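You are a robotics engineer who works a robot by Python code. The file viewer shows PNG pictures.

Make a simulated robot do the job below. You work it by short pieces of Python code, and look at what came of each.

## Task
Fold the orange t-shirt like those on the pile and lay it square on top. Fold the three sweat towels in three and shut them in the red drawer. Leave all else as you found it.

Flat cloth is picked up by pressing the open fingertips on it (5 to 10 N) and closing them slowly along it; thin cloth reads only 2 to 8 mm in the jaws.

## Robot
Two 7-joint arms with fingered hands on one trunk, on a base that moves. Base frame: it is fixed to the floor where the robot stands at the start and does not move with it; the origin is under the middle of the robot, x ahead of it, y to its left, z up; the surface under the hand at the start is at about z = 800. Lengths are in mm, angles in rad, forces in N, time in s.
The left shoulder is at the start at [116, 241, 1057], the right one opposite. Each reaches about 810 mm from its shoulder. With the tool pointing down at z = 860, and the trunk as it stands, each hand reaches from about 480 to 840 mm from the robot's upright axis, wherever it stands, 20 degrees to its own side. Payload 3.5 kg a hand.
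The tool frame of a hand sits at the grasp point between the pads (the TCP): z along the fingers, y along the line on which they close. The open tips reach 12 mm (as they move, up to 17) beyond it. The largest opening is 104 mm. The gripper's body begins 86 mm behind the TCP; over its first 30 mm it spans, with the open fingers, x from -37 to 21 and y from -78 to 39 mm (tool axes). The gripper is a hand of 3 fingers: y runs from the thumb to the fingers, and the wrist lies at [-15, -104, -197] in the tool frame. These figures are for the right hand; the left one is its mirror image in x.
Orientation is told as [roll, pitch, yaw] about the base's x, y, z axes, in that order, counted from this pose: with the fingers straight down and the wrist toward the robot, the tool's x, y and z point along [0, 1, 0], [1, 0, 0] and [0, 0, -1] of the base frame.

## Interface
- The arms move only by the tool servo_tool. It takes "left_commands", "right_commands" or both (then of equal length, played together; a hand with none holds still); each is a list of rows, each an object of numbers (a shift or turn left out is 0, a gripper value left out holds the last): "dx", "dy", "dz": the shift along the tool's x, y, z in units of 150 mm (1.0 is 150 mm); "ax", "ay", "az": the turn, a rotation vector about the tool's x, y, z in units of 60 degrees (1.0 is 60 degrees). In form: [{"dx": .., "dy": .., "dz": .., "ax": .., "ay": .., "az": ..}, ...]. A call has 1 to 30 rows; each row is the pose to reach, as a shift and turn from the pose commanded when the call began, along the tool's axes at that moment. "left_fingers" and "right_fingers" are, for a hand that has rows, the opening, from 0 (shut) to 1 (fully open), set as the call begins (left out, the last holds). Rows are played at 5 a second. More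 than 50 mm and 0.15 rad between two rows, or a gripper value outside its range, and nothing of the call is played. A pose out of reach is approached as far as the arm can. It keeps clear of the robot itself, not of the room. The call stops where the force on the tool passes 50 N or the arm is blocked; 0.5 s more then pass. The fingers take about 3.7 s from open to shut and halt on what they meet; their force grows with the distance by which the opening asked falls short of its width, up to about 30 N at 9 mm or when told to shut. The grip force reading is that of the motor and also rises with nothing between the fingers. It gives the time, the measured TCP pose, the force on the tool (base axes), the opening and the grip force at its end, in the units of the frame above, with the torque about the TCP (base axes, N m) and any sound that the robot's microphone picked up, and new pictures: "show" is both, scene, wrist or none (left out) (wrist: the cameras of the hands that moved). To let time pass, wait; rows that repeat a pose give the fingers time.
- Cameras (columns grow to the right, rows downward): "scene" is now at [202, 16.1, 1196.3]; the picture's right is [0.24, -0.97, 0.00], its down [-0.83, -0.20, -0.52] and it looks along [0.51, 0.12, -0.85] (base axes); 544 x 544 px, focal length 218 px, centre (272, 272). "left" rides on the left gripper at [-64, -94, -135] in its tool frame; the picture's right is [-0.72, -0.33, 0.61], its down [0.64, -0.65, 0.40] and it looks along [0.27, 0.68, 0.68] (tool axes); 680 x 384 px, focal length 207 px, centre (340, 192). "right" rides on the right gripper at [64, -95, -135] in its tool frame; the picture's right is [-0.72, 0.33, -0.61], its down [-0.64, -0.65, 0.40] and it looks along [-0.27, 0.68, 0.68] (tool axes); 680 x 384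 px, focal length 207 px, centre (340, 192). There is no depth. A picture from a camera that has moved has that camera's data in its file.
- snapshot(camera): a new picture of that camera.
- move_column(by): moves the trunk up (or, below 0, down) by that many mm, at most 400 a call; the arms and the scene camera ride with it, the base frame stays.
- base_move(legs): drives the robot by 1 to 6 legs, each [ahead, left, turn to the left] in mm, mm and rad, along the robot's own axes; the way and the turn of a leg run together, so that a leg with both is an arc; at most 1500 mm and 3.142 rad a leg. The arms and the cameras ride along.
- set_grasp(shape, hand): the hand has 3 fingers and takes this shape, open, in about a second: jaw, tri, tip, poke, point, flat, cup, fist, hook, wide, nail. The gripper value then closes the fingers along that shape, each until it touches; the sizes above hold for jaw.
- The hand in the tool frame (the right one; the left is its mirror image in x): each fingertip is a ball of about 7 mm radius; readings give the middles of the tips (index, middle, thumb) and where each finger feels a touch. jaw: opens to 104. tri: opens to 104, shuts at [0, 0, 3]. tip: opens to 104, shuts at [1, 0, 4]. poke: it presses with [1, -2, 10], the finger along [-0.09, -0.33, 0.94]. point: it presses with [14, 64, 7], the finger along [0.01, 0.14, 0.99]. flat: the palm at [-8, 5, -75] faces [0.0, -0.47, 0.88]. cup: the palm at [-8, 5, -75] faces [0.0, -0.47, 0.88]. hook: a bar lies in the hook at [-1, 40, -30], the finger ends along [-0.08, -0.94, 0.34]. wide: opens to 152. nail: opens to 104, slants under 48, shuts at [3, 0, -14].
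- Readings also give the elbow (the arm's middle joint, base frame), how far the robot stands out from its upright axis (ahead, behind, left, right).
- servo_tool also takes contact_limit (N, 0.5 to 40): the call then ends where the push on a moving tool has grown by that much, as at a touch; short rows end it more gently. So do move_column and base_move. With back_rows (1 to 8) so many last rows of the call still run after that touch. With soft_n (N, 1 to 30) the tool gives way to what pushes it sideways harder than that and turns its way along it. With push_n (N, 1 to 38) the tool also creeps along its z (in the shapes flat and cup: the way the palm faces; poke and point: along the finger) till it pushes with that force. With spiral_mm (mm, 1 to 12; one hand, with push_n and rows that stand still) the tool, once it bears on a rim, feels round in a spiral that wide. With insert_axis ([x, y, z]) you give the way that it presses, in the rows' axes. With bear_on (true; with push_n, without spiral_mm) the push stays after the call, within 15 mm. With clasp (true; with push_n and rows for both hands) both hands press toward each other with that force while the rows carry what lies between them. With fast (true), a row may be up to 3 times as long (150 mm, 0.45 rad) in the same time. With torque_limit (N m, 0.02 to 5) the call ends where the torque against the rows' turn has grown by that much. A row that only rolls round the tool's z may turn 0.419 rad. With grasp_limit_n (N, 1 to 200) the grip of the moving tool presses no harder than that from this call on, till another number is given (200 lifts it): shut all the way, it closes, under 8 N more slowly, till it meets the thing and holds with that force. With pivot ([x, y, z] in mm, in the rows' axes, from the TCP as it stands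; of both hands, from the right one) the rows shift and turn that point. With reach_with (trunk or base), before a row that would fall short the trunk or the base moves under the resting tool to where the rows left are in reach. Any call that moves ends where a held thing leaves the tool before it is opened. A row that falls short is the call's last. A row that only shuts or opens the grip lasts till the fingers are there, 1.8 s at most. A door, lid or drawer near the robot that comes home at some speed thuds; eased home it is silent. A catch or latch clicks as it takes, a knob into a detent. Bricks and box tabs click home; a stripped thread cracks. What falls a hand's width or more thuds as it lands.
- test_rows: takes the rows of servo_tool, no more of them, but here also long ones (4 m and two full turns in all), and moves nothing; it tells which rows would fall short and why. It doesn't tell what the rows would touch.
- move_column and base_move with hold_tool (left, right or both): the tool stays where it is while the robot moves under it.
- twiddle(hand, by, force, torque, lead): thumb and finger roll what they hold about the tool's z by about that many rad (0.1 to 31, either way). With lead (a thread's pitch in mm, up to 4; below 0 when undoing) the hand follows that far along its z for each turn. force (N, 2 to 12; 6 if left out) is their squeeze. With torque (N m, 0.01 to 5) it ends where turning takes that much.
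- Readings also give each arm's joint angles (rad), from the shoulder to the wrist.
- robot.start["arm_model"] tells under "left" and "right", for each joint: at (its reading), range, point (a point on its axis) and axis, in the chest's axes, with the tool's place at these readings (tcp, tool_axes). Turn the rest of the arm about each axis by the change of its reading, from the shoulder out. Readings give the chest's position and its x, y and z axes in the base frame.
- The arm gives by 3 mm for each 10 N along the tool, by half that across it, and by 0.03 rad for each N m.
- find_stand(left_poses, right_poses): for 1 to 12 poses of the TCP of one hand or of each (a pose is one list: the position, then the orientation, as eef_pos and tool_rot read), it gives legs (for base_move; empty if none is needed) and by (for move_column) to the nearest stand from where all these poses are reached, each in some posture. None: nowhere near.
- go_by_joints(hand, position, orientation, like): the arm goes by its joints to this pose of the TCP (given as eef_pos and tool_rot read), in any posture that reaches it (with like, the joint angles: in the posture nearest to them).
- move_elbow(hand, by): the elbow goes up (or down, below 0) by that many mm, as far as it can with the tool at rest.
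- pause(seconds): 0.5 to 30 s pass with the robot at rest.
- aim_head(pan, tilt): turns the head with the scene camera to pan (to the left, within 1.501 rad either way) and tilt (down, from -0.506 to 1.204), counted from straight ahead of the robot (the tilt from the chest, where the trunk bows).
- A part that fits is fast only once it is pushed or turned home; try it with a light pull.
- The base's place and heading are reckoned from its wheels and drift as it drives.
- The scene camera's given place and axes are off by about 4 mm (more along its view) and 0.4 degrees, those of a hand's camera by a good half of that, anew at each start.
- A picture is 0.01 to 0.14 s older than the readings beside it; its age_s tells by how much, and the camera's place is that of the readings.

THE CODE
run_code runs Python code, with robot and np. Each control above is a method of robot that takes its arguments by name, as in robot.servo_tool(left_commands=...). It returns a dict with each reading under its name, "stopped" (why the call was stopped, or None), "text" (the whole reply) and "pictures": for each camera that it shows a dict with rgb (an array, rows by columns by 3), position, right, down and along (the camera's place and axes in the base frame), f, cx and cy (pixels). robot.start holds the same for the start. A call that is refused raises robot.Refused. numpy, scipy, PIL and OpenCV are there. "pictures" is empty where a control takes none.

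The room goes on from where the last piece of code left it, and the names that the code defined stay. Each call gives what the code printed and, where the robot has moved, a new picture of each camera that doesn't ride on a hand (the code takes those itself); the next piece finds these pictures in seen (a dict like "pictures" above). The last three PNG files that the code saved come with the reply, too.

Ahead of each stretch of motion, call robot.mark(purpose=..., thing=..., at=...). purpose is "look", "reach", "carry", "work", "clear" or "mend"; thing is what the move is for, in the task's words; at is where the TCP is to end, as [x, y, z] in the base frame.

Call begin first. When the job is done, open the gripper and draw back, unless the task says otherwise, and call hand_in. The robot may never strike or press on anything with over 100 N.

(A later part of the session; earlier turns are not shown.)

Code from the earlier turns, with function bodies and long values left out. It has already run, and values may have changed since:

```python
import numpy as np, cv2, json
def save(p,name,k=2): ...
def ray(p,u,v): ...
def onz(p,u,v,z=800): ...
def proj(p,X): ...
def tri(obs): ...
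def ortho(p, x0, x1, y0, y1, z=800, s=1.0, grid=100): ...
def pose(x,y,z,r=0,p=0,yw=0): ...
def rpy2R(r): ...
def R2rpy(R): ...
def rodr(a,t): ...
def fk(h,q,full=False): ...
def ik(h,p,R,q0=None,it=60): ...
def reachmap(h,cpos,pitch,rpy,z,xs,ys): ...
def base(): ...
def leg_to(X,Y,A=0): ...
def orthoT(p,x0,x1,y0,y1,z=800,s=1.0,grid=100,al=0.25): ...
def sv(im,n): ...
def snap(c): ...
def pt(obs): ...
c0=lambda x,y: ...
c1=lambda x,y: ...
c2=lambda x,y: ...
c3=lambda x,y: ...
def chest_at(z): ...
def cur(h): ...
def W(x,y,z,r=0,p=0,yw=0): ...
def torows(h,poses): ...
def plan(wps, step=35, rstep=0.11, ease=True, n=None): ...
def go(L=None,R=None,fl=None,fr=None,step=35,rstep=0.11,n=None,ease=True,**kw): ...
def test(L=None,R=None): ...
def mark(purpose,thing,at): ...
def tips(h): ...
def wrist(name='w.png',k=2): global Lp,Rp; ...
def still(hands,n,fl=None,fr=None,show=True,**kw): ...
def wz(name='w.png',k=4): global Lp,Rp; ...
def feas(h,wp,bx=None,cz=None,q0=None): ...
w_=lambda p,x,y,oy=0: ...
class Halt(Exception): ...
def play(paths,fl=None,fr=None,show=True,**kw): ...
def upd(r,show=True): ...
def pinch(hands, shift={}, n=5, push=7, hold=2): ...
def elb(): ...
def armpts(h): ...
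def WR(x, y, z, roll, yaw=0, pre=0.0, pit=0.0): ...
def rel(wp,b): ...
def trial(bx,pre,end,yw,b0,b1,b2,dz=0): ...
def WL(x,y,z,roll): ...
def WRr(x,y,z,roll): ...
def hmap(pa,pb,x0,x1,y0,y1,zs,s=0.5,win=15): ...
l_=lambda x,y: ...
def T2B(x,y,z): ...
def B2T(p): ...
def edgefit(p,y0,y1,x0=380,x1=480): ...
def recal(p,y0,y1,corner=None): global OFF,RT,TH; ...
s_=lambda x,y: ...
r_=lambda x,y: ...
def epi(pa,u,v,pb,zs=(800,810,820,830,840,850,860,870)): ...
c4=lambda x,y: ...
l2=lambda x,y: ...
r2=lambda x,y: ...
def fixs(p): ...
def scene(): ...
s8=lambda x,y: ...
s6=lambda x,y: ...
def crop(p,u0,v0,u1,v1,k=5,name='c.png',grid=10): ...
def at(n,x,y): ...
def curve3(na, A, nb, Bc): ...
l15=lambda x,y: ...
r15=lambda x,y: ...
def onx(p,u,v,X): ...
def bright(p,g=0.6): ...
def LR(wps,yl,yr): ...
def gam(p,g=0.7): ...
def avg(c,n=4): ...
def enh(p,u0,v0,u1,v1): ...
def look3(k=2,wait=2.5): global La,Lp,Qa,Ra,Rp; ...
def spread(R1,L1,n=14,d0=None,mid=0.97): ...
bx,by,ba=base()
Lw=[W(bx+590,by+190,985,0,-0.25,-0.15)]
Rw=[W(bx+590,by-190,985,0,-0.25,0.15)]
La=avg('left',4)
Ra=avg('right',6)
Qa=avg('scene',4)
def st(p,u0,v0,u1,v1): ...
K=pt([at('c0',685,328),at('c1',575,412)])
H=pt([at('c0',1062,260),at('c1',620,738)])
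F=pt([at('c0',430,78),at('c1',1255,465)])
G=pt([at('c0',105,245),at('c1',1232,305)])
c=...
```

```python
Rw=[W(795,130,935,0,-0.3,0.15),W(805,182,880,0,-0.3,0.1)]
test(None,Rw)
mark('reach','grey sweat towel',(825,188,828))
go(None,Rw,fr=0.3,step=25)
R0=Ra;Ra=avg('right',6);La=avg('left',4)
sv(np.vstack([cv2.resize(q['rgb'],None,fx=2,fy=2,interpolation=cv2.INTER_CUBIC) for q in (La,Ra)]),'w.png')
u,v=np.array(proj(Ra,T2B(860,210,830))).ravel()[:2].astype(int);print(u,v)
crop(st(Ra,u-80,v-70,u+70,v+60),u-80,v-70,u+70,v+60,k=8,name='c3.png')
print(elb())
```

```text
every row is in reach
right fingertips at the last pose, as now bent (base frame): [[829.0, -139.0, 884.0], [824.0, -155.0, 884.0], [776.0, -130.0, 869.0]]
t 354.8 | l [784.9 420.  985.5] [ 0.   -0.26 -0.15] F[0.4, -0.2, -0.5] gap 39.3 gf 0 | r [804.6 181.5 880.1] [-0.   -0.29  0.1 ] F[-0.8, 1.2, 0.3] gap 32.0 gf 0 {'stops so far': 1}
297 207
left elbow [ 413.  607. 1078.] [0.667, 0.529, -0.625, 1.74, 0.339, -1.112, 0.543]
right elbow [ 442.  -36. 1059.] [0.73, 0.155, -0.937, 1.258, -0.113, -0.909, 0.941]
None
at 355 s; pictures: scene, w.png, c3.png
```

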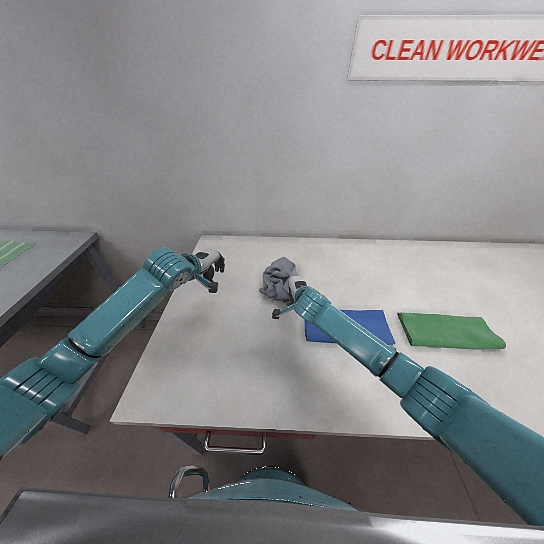

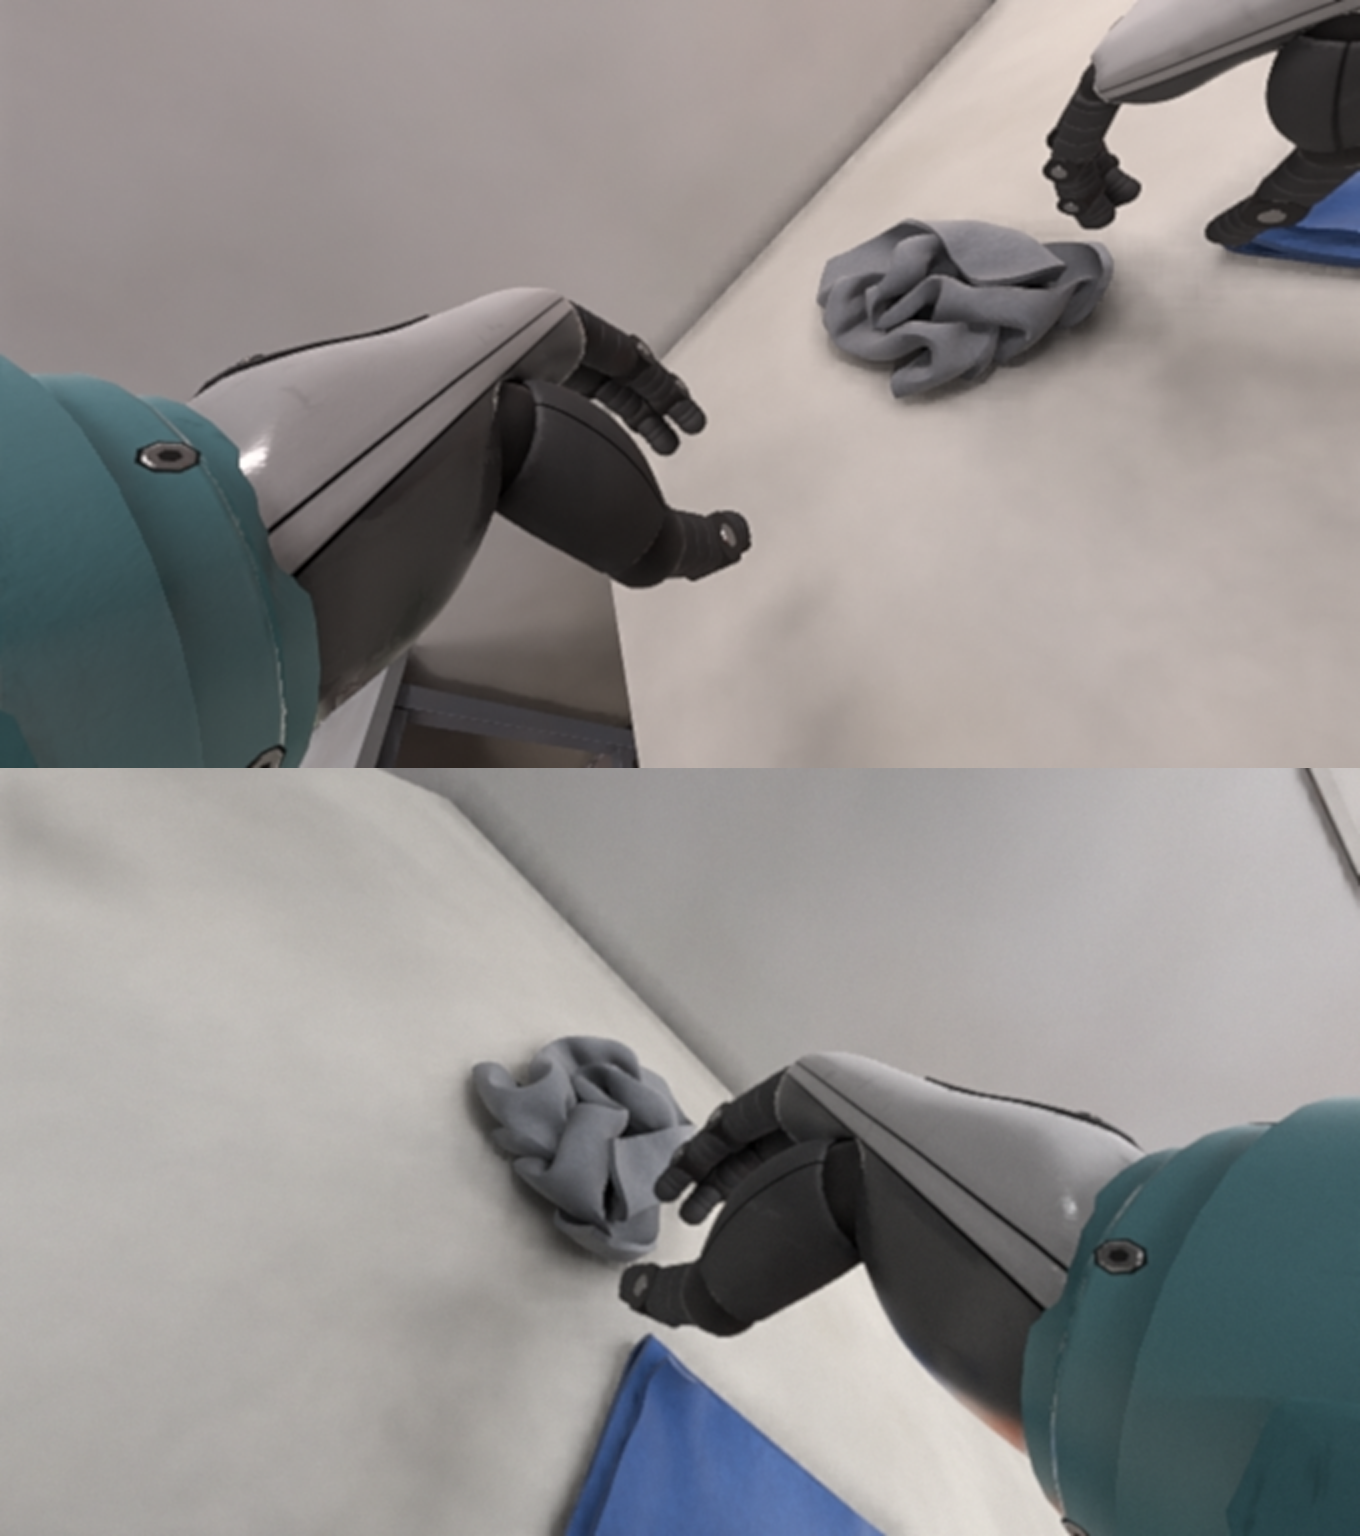

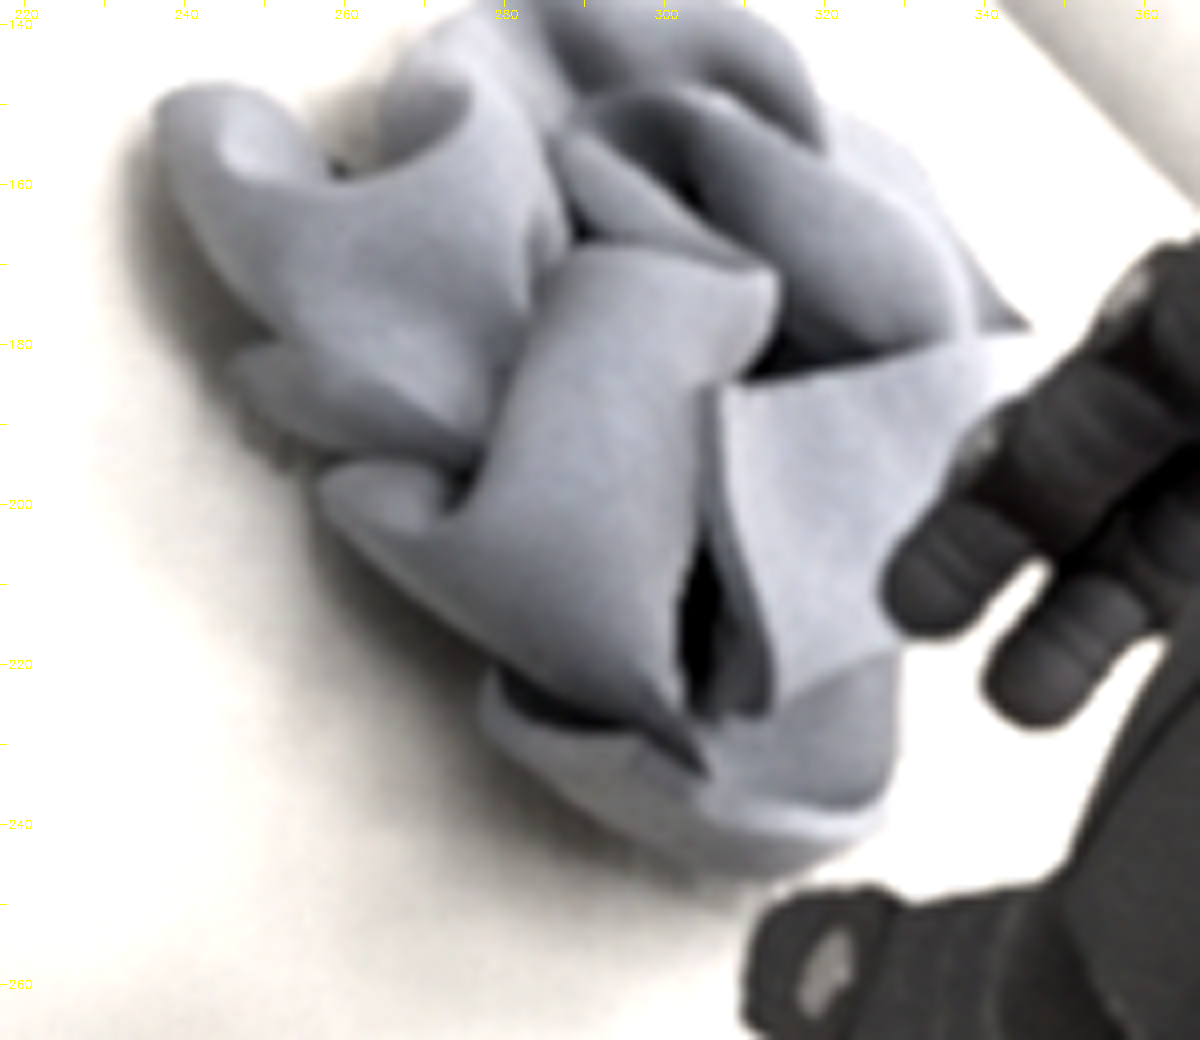

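```python
for nm,obs in [('J',[at('c0',1205,355),at('c3',640,735)]),('J',[at('c1',300,708),at('c3',640,735)]),('J',[at('c1',345,700),at('c3',640,735)]),('K',[at('c1',575,412),at('c3',718,385)]),('H',[at('c1',620,738),at('c3',765,712)]),('ridge end',[at('c1',565,775),at('c3',708,772)]),('ridge end',[at('c0',1165,312),at('c3',708,772)]),('shortlow',[at('c0',1045,500),at('c3',488,700)])]:
    print(nm,pt(obs))
print('rim',curve3('c1',[(345,700),(420,750),(500,785),(600,805),(700,828),(790,835)],'c3',[(640,735),(700,795),(770,815),(840,822),(880,810),(895,760),(898,660)]))
print('rimL',curve3('c0',[(1200,350),(1212,290),(1205,230),(1170,185),(1100,170)],'c3',[(640,735),(700,795),(770,815),(840,822),(880,810),(895,760),(898,660)]))
print('short',curve3('c0',[(1200,360),(1170,420),(1110,480),(1050,505)],'c3',[(640,735),(580,732),(520,715),(492,680)]))
print('ridge near edge',curve3('c0',[(1160,315),(1110,330),(1080,390),(1030,470),(960,540)],'c3',[(708,772),(660,715),(600,700),(500,660),(420,590),(330,500)]))
```

```text
J (array([818.7, 200.7, 841.6]), [array([-0.4, -1.3]), array([-1.5,  0.5])])
J (array([821.1, 198. , 837.8]), [array([ 1.1, -2.1]), array([-0.8,  2.8])])
J (array([827.7, 197.4, 833.5]), [array([ 0.5, -1. ]), array([-0.4,  1.3])])
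K (array([880.7, 220.1, 847.4]), [array([ 0. , -0.2]), array([-0. ,  0.2])])
H (array([864.3, 179.9, 819.9]), [array([ 0.4, -0.9]), array([-0.3,  1.1])])
ridge end (array([857.4, 180.7, 811.1]), [array([ 0. , -0.1]), array([0. , 0.1])])
ridge end (array([836. , 186.9, 829.5]), [array([-0.2, -0.7]), array([-0.8,  0.3])])
shortlow (array([836.5, 213.8, 812.9]), [array([-0.2, -0.4]), array([-0.5,  0.2])])
rim [([822.0, 194.0, 840.0], 0.0), ([830.0, 186.0, 832.0], 0.6), ([844.0, 182.0, 818.0], 1.3), ([868.0, 178.0, 797.0], 0.0), ([901.0, 174.0, 767.0], 0.0), ([877.0, 153.0, 814.0], 0.0)]
rimL [([819.0, 200.0, 841.0], 2.1), ([830.0, 185.0, 833.0], 0.0), ([840.0, 173.0, 831.0], 0.0), ([853.0, 163.0, 827.0], 0.0), ([870.0, 157.0, 821.0], 0.0)]
short [([817.0, 203.0, 842.0], 0.0), ([817.0, 210.0, 836.0], 0.0), ([822.0, 217.0, 830.0], 2.5), ([834.0, 216.0, 817.0], 3.1)]
ridge near edge [([830.0, 194.0, 837.0], 0.0), ([841.0, 191.0, 828.0], 0.0), ([836.0, 203.0, 828.0], 0.0), ([835.0, 215.0, 822.0], 0.1), ([834.0, 230.0, 822.0], 0.0)]
at 355 s; pictures: none, as the robot has not moved
```

```python
Rg=rpy2R([0,-0.45,0.45]);zt=Rg[:,2];yt=Rg[:,1]
G=np.array([820,187,826.])
go(None,[(G-28*zt,Rg),(G,Rg)],fr=0.25,step=14)
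print(tips('right'))
Ra=avg('right',6);La=avg('left',4)
crop(st(Ra,260,170,370,280),260,170,370,280,k=8,name='c3.png')
crop(st(La,480,80,600,190),480,80,600,190,k=8,name='c4.png')
```

```text
t 356.7 | l [784.9 420.1 985.3] [ 0.   -0.26 -0.15] F[0.7, -0.2, -0.6] gap 39.3 gf 0 | r [820.5 187.1 825.7] [ 0.   -0.46  0.45] F[-1.8, 1.8, 1.4] gap 24.6 gf 0 {'stops so far': 1}
[[836.19152654 201.38350493 830.59015349]
 [842.69655148 185.64851719 830.86366999]
 [804.80764435 179.06739153 813.69598226]]
at 357 s; pictures: scene, c3.png, c4.png
```

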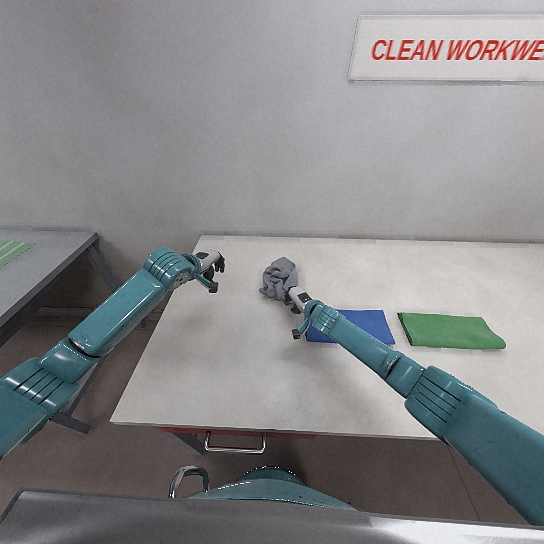

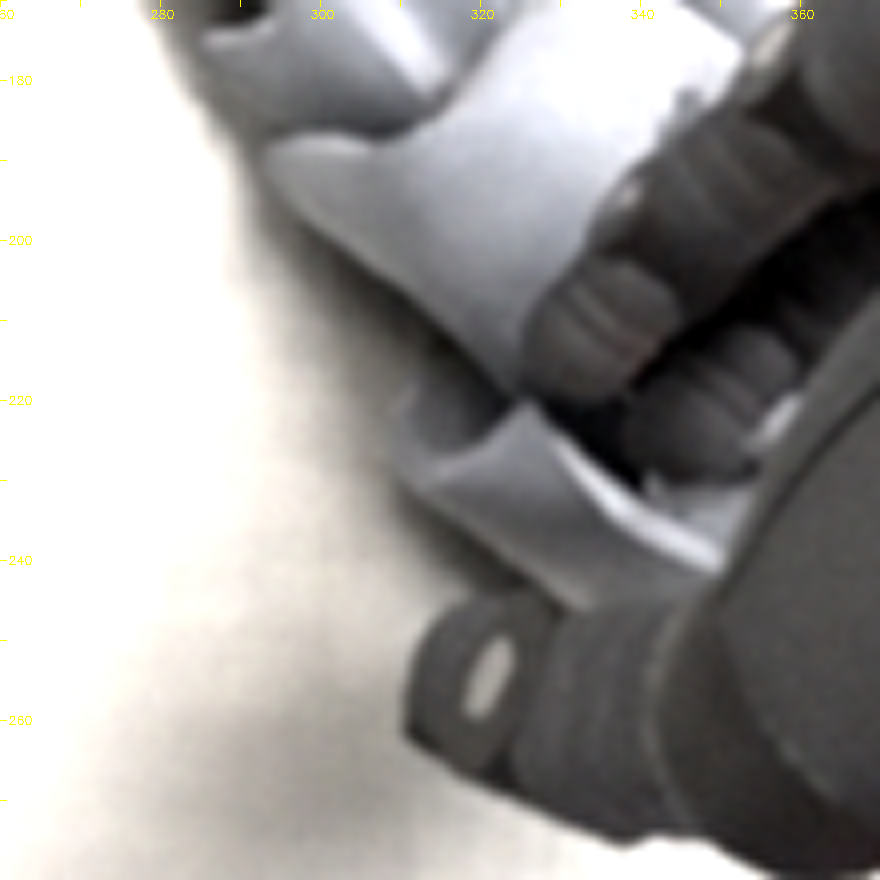

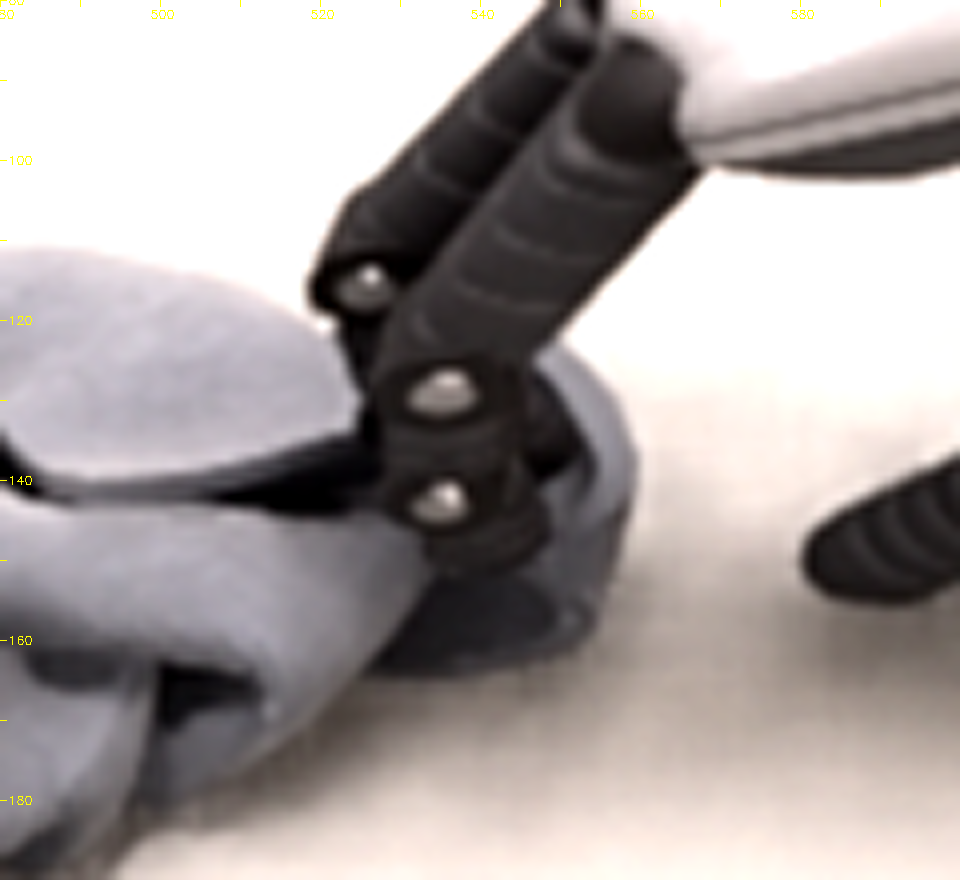

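```python
p,Rr=cur('right')
def intool(X,h='right'):
    p,Rr=cur(h);return (Rr.T@(np.array(X)-p)).round(1)
for a,b in [((528,402),(572,515)),((528,402),(560,490)),((425,487),(585,625))]:
    X,e=pt([at('c3',*a),at('c4',*b)]);print(X,e,intool(X))
for X,e in curve3('c3',[(580,470),(640,520),(715,560)],'c4',[(572,515),(600,480),(612,440),(590,390),(545,355)]): print(X,e,intool(X))
X,e=pt([at('c3',600,330),at('c4',490,520)]);print('index',X,e,intool(X))
```

```text
[822.3 196.4 829.1] [array([ 3.4, -0.1]), array([0.2, 2.4])] [ 7.6  6.6 -0.5]
[824.3 195.3 829.9] [array([ 5.7, -0.3]), array([0.4, 4. ])] [ 5.8  8.1 -0.7]
[821.9 198.9 810.6] [array([-0.1, -0. ]), array([ 0., -0.])] [10.  -1.  16.4]
[829.0, 189.0, 823.0] 0.2 [-2.   6.4  6.2]
[830.0, 181.0, 824.0] 0.2 [-9.6  4.6  4.1]
[837.0, 172.0, 825.0] 0.0 [-20.8   7.2   4.3]
index [830.  200.  834.5] [array([-0.7, -0. ]), array([ 0. , -0.5])] [ 7.5 16.6 -1.6]
at 357 s; pictures: none, as the robot has not moved
```

```python
Rg=rpy2R([0,-0.18,0.45]);G=np.array([820,187,820.5])
go(None,[(G,Rg)],n=4)
d=np.array([0.9,0.43,0.15])*9
play({'right':[(G+d*min(1,(i+1)/4),Rg) for i in range(7)]},fr=0)
print(tips('right'))
Ra=avg('right',4);La=avg('left',4)
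crop(st(Ra,260,170,370,280),260,170,370,280,k=8,name='c3.png')
crop(st(La,480,80,600,190),480,80,600,190,k=8,name='c4.png')
```

```text
t 358.1 | l [784.9 420.  985.4] [ 0.   -0.26 -0.15] F[0.2, 0.0, -0.4] gap 39.3 gf 0 | r [820.4 187.5 820.4] [-0.   -0.18  0.45] F[-0.7, 0.8, 0.6] gap 24.6 gf 0 {'stops so far': 1}
t 359.9 | l [784.9 420.1 985.3] [ 0.   -0.26 -0.15] F[0.6, -0.1, -0.2] gap 39.3 gf 0 | r [827.2 190.7 822.4] [-0.   -0.18  0.45] F[-1.0, 0.6, -0.1] gap 0.0 gf 30 {'stops so far': 1}
[[826.30370877 195.70272537 818.87546466]
 [833.3605112  179.01289179 820.67296131]
 [828.16420637 186.71779232 820.6188885 ]]
at 360 s; pictures: scene, c3.png, c4.png
```

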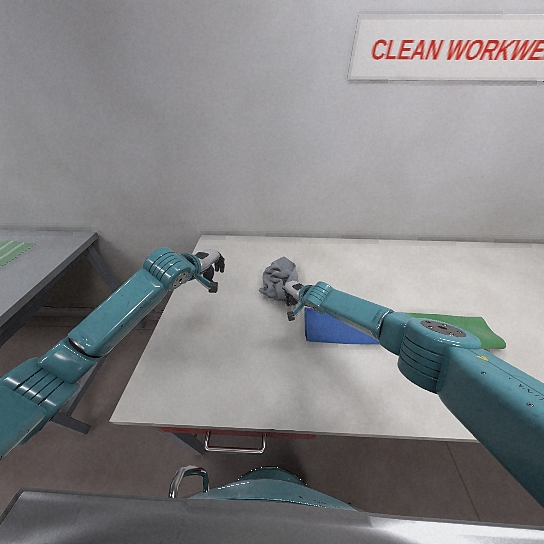

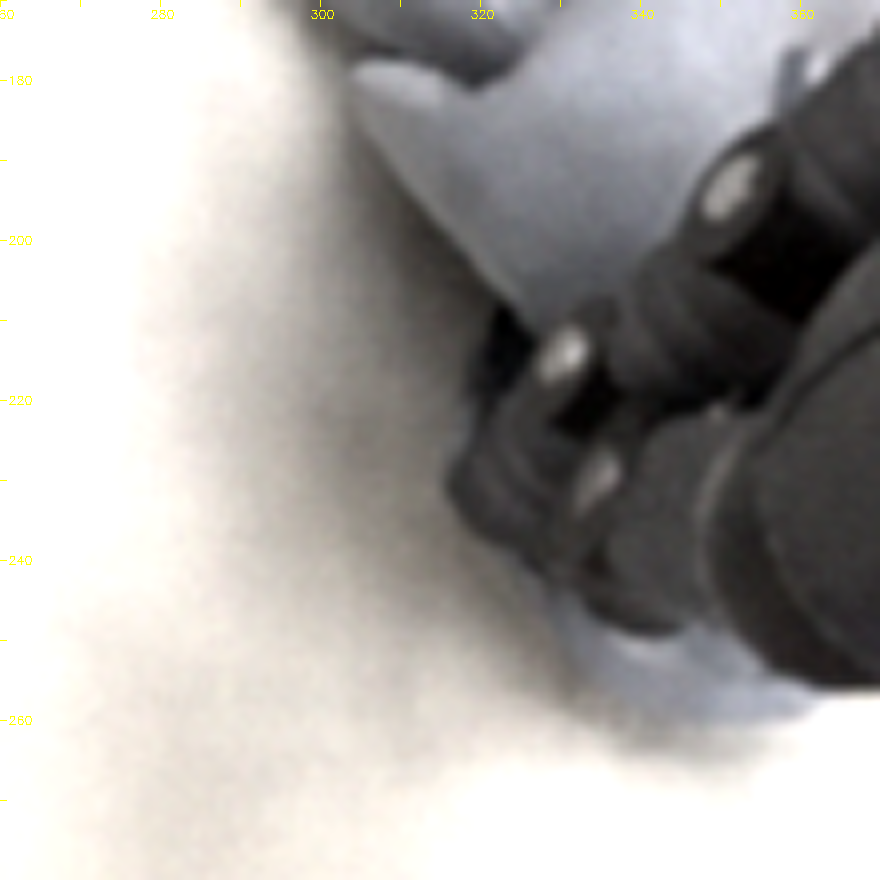

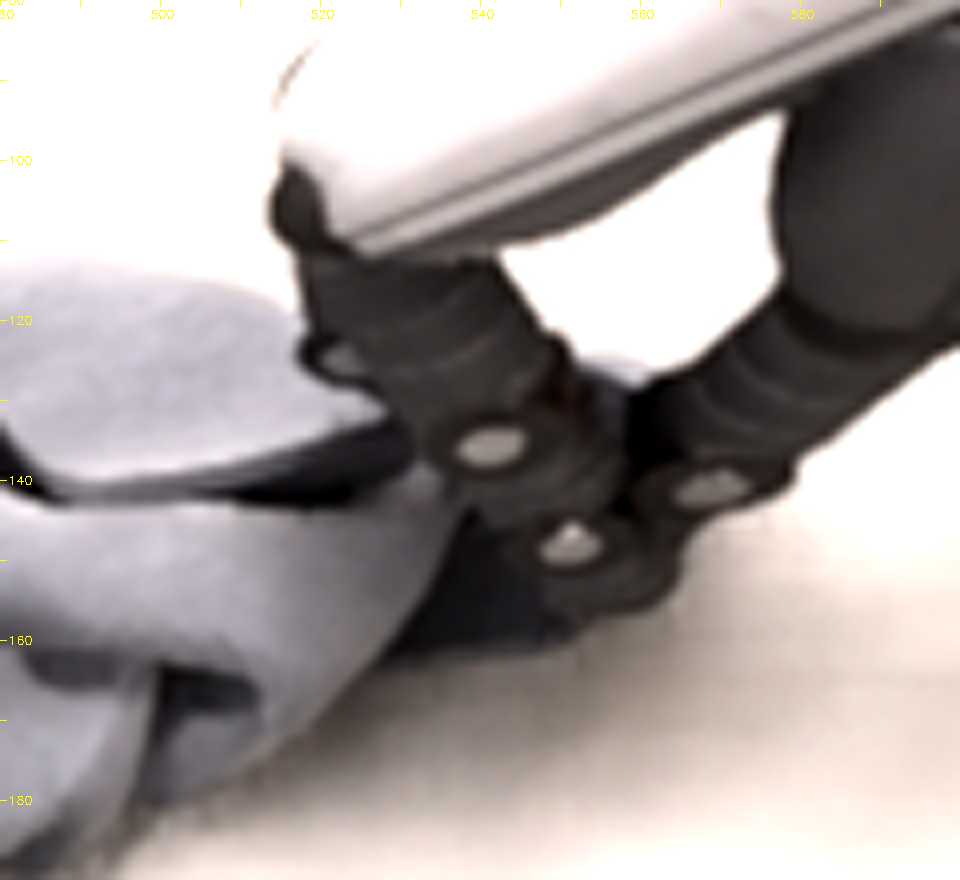

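```python
mark('work','grey sweat towel',(815,195,870))
go(None,[W(817,193,868,0,-0.25,0.4)],step=16)
print(tips('right'))
Ra=avg('right',4);La=avg('left',4)
crop(st(Ra,230,150,370,290),230,150,370,290,k=7,name='c3.png')
crop(st(La,460,60,600,200),460,60,600,200,k=7,name='c4.png')
```

```text
t 361.5 | l [784.8 420.2 985.2] [ 0.   -0.26 -0.15] F[0.5, -0.3, -0.4] gap 39.3 gf 0 | r [817.7 192.7 867.2] [ 0.   -0.24  0.4 ] F[-0.7, 1.1, 0.2] gap 0.0 gf 6 {'stops so far': 1}
[[817.63175785 200.56732828 862.50602194]
 [824.54455489 182.75059899 863.87620244]
 [819.39306612 191.09941314 866.6128913 ]]
at 362 s; pictures: scene, c3.png, c4.png
```

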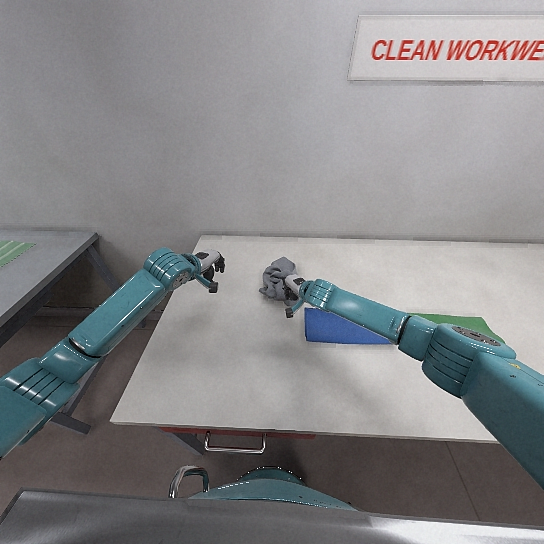

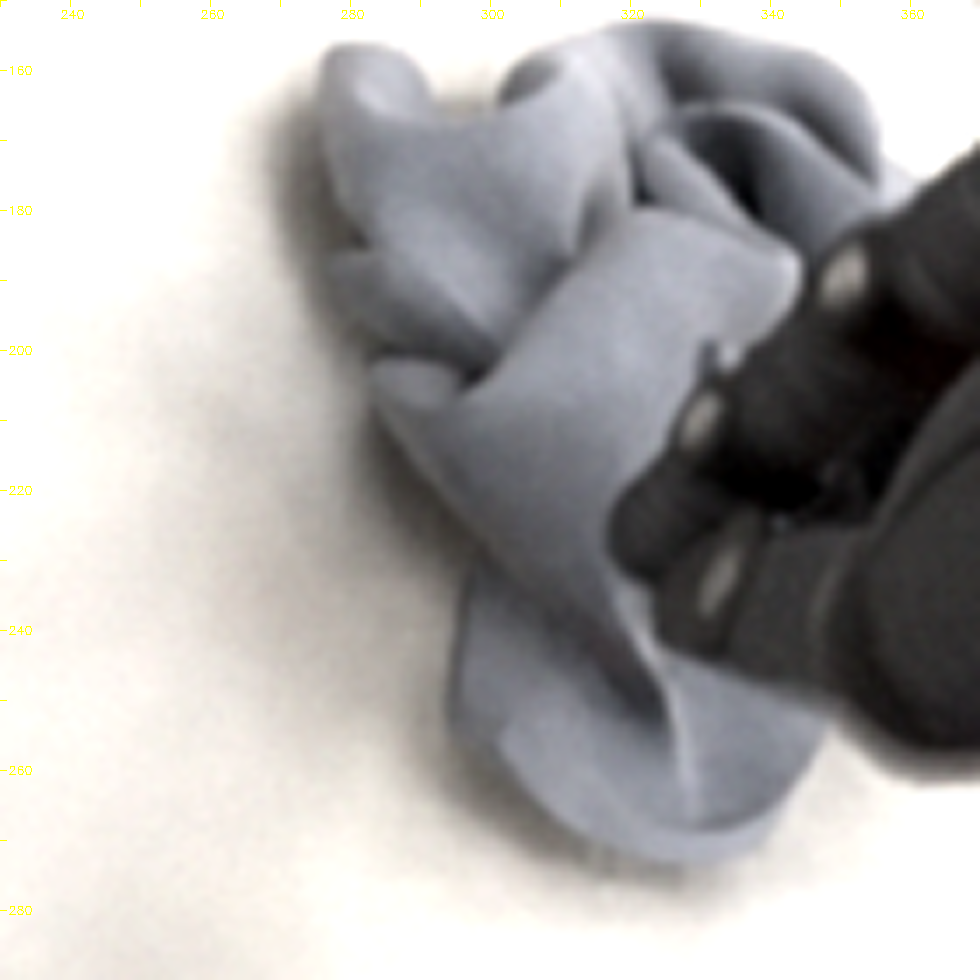

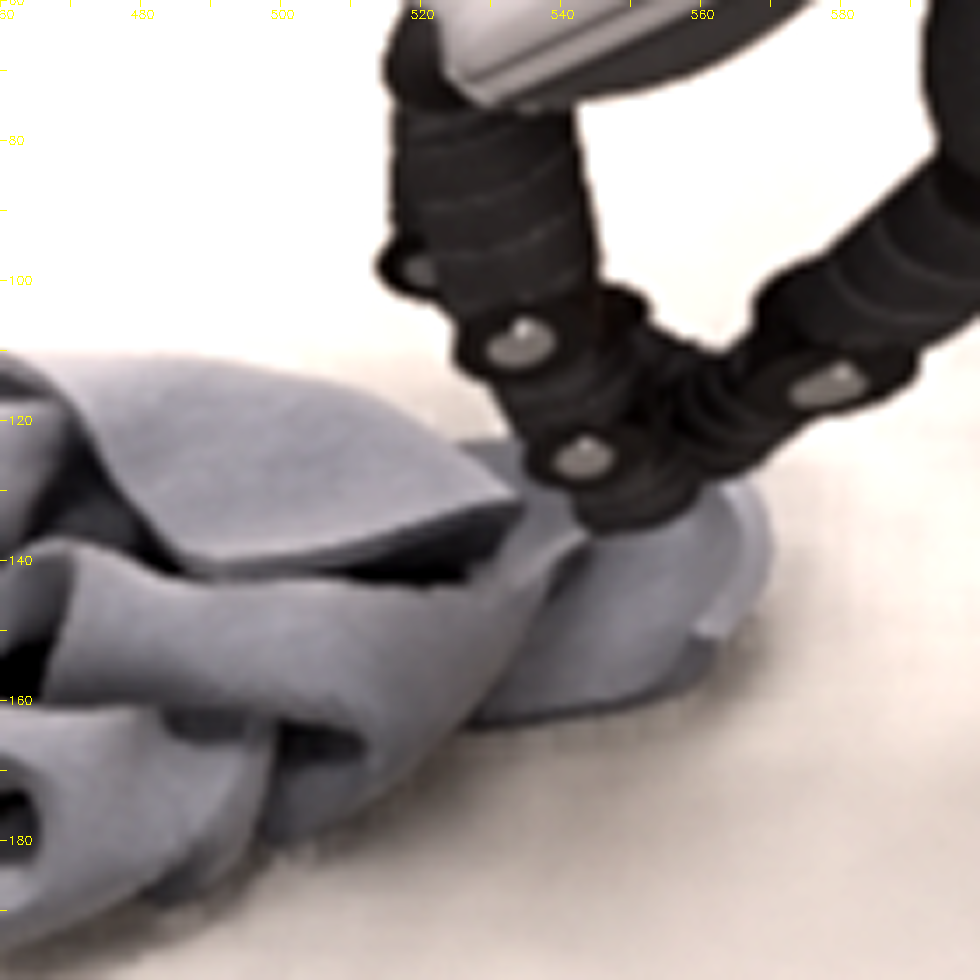

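```python
print('J',pt([at('c3',500,735),at('c4',703,635)]))
print('rim',curve3('c3',[(530,790),(590,840),(680,860),(750,845),(790,800),(820,740)],'c4',[(715,635),(750,600),(772,560),(765,510),(740,480),(700,470),(520,440),(455,440)]))
print('short',curve3('c4',[(705,670),(680,695),(600,712),(480,730)],'c3',[(500,735),(460,725),(450,690),(460,620),(480,565)]))
print('ridge edge',curve3('c4',[(585,540),(550,590),(510,670),(470,730)],'c3',[(697,815),(680,730),(655,680),(600,640),(520,580),(450,510),(380,400)]))
print('H',pt([at('c4',522,500),at('c1',620,738)]))
sv(np.hstack([orthoT(st(Ra,230,150,370,290),770,920,130,280,z=808,s=5,grid=10),orthoT(st(La,460,60,600,200),770,920,130,280,z=808,s=5,grid=10)]),'o.png')
```

```text
J (array([818.3, 191.8, 819. ]), [array([-0.9,  0.3]), array([-0.5, -0.6])])
rim [([816.0, 183.0, 822.0], 0.0), ([822.0, 172.0, 819.0], 0.0), ([834.0, 161.0, 818.0], 0.0), ([857.0, 151.0, 809.0], 0.2), ([873.0, 150.0, 808.0], 0.2), ([883.0, 154.0, 812.0], 0.0)]
short [([815.0, 196.0, 816.0], 2.5), ([821.0, 196.0, 809.0], 4.5), ([836.0, 195.0, 793.0], 1.6), ([870.0, 189.0, 762.0], 0.0)]
ridge edge [([839.0, 185.0, 829.0], 0.1), ([839.0, 194.0, 825.0], 0.0), ([833.0, 212.0, 825.0], 0.0), ([825.0, 228.0, 831.0], 0.0)]
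H (array([857.4, 176.8, 825.9]), [array([-0.4, -0.2]), array([-0.4,  0.3])])
at 362 s; pictures: o.png
```

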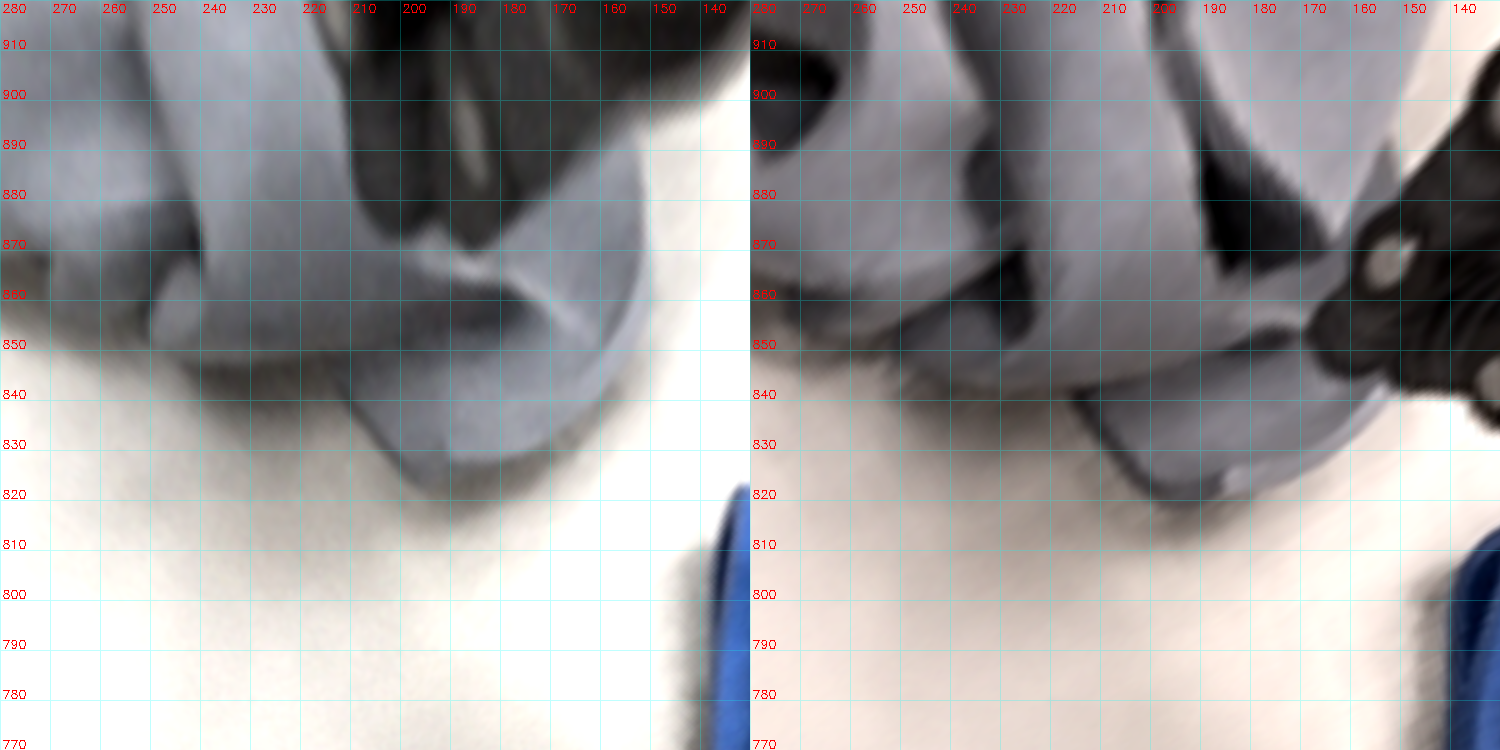

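```python
mark('mend','grey sweat towel',(812,175,814))
go(None,[W(810,176,845,0,-0.15,0.45),W(811.5,175.5,820,0,-0.08,0.45)],fr=0.3,n=7)
still(['right'],4,push_n=6)
print(tips('right'))
Ra=avg('right',4);La=avg('left',4)
crop(st(Ra,260,170,370,280),260,170,370,280,k=8,name='c3.png')
crop(st(La,490,80,610,190),490,80,610,190,k=8,name='c4.png')
```

```text
t 363.7 | l [784.9 420.  985.3] [ 0.   -0.26 -0.15] F[0.3, 0.2, -0.4] gap 39.3 gf 0 | r [811.9 176.1 820.5] [ 0.   -0.09  0.45] F[-0.6, 0.7, 0.4] gap 31.5 gf 0 {'stops so far': 1}
t 365.0 | l [784.5 420.  985.5] [ 0.   -0.26 -0.15] F[0.5, 0.0, -0.5] gap 39.3 gf 0 | r [812.5 176.4 814.3] [ 0.   -0.09  0.45] F[-1.5, -0.1, 6.8] gap 31.7 gf 0 {'right_touch': [None, None, [2.5, -26.9, 12.5]], 'stops so far': 1}
[[831.15241384 191.79959496 812.4187197 ]
 [837.52010781 177.10755476 812.63419225]
 [791.19783493 165.17416867 809.71163661]]
at 365 s; pictures: scene, c3.png, c4.png
```

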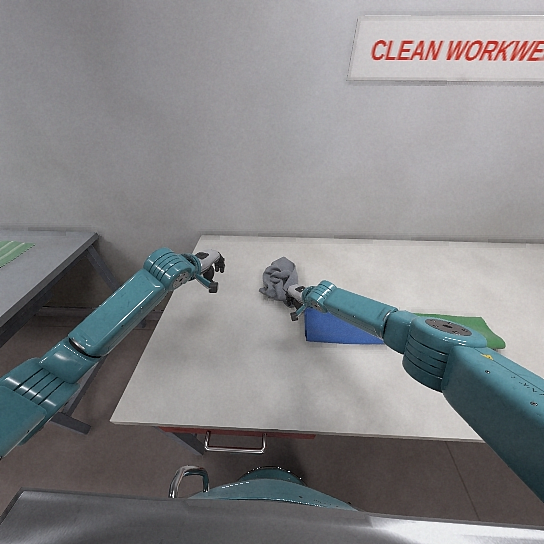

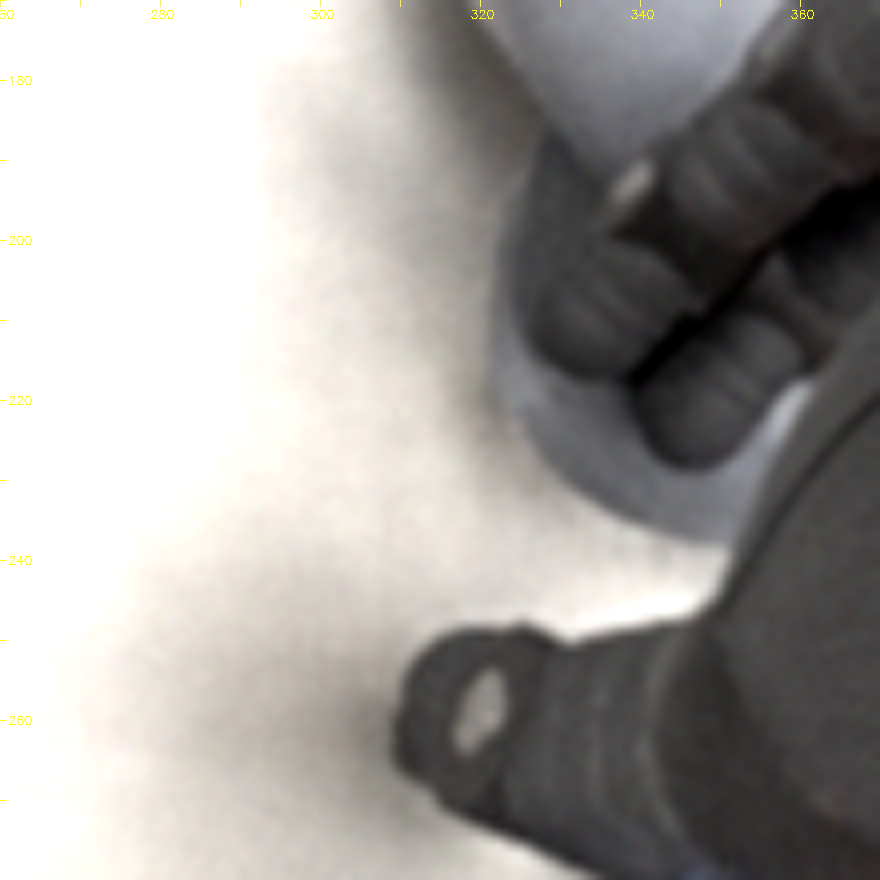

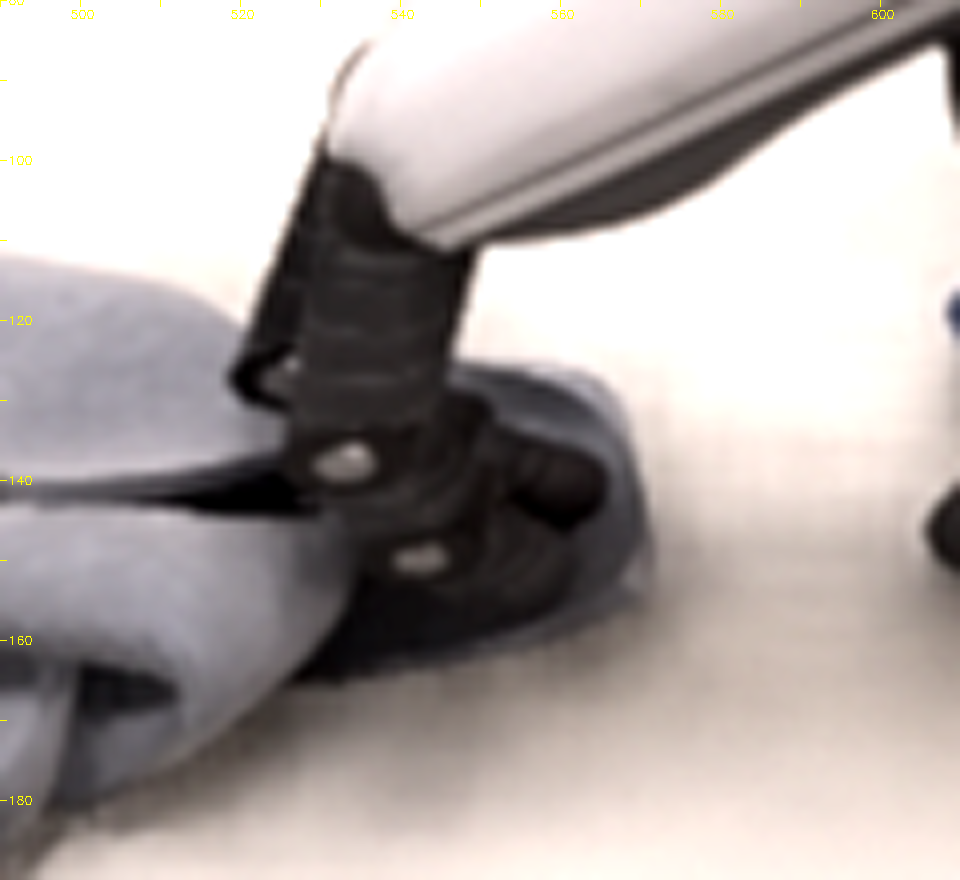

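```python
print('J',pt([at('c3',520,412),at('c4',650,548)]), curve3('c3',[(560,475),(630,520),(700,543)],'c4',[(652,545),(642,480),(630,420),(590,375),(520,362)]))
pinch(['right'],{'right':(13.5,6.5)},n=5,push=7,hold=2)
print(tips('right'))
Ra=avg('right',4);La=avg('left',4)
crop(st(Ra,260,170,370,280),260,170,370,280,k=8,name='c3.png')
crop(st(La,490,80,610,190),490,80,610,190,k=8,name='c4.png')
```

```text
J (array([810. , 186.5, 817.6]), [array([ 1.8, -0.3]), array([0.8, 1.1])]) [([817.0, 179.0, 809.0], 0.2), ([824.0, 170.0, 807.0], 0.2), ([829.0, 164.0, 809.0], 0.0)]
t 367.0 | l [784.5 420.2 985.4] [ 0.   -0.26 -0.15] F[0.5, -0.3, -0.6] gap 39.3 gf 0 | r [827.1 184.3 814. ] [ 0.   -0.09  0.45] F[0.8, 0.7, 5.6] gap 0.0 gf 28 {'stops so far': 1}
[[826.79736088 190.58451089 810.61729104]
 [833.16177295 174.89402744 810.08532487]
 [820.71365777 181.33859864 810.04138899]]
at 367 s; pictures: scene, c3.png, c4.png
```

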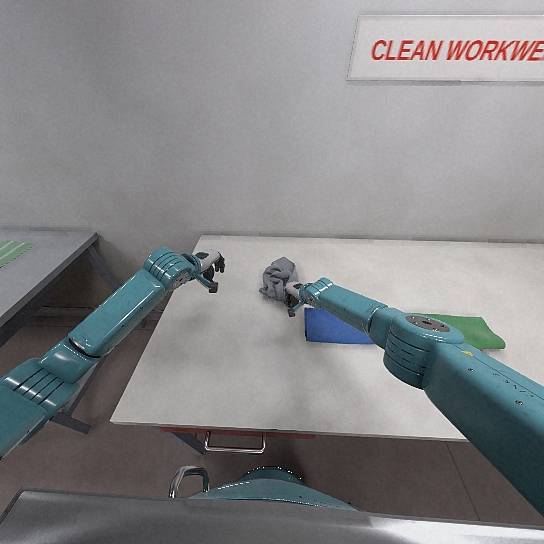

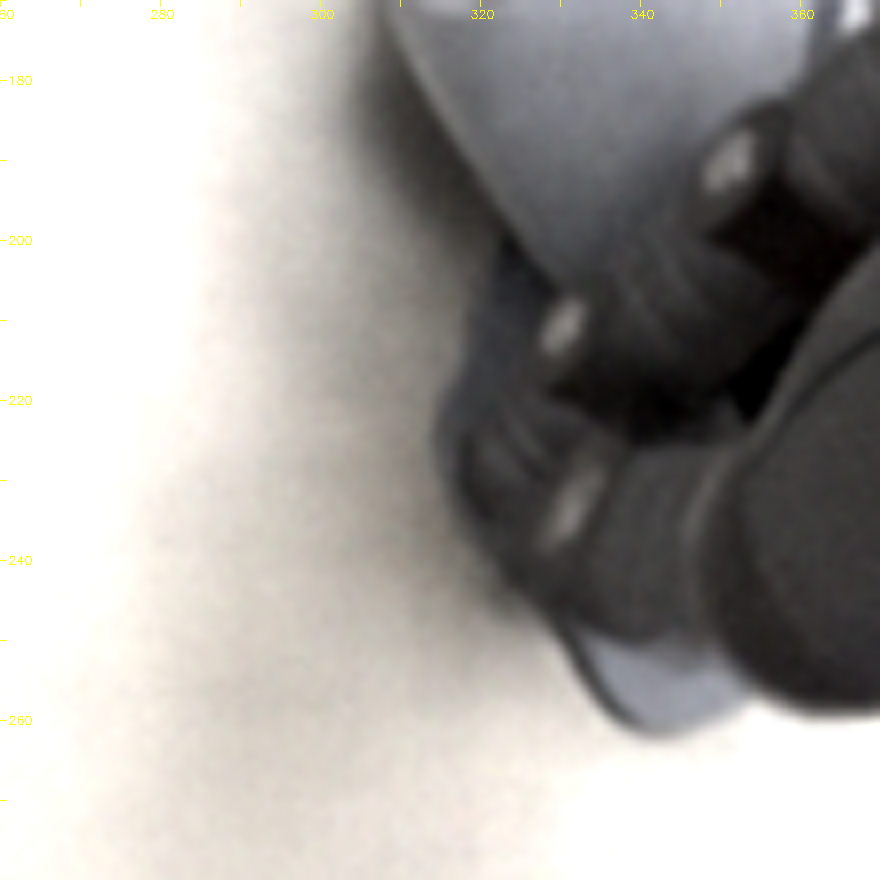

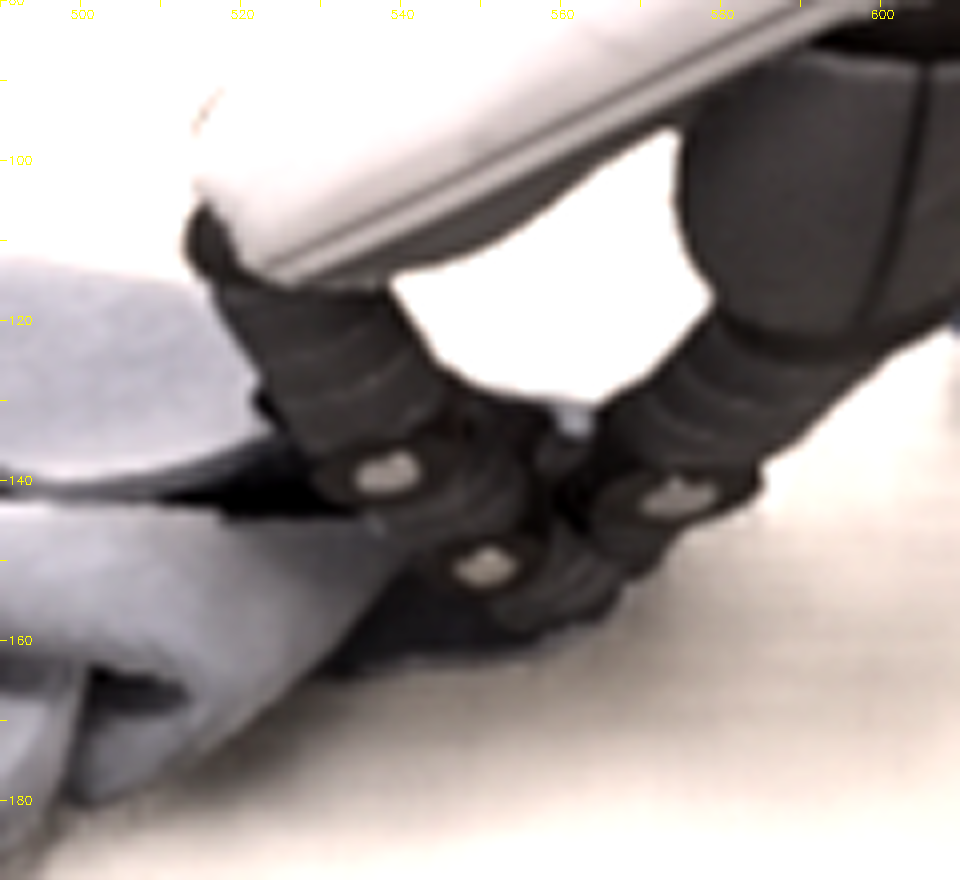

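```python
mark('work','grey sweat towel',(812,195,865))
go(None,[W(822,186,832,0,-0.12,0.45),W(810,193,865,0,-0.2,0.4)],step=10)
print(tips('right'))
Ra=avg('right',4);La=avg('left',4)
crop(st(Ra,230,150,370,290),230,150,370,290,k=7,name='c3.png')
crop(st(La,460,60,600,200),460,60,600,200,k=7,name='c4.png')
```

```text
t 369.5 | l [784.9 420.1 985.3] [ 0.   -0.26 -0.15] F[0.5, -0.3, -0.6] gap 39.3 gf 0 | r [809.1 191.7 861.9] [ 0.   -0.19  0.4 ] F[-0.5, 0.6, -0.1] gap 0.0 gf 3 {'stops so far': 1}
[[810.23481225 200.17005008 858.48734603]
 [817.54735416 182.52514742 858.21505778]
 [806.33970297 189.28075584 860.49766804]]
at 370 s; pictures: scene, c3.png, c4.png
```

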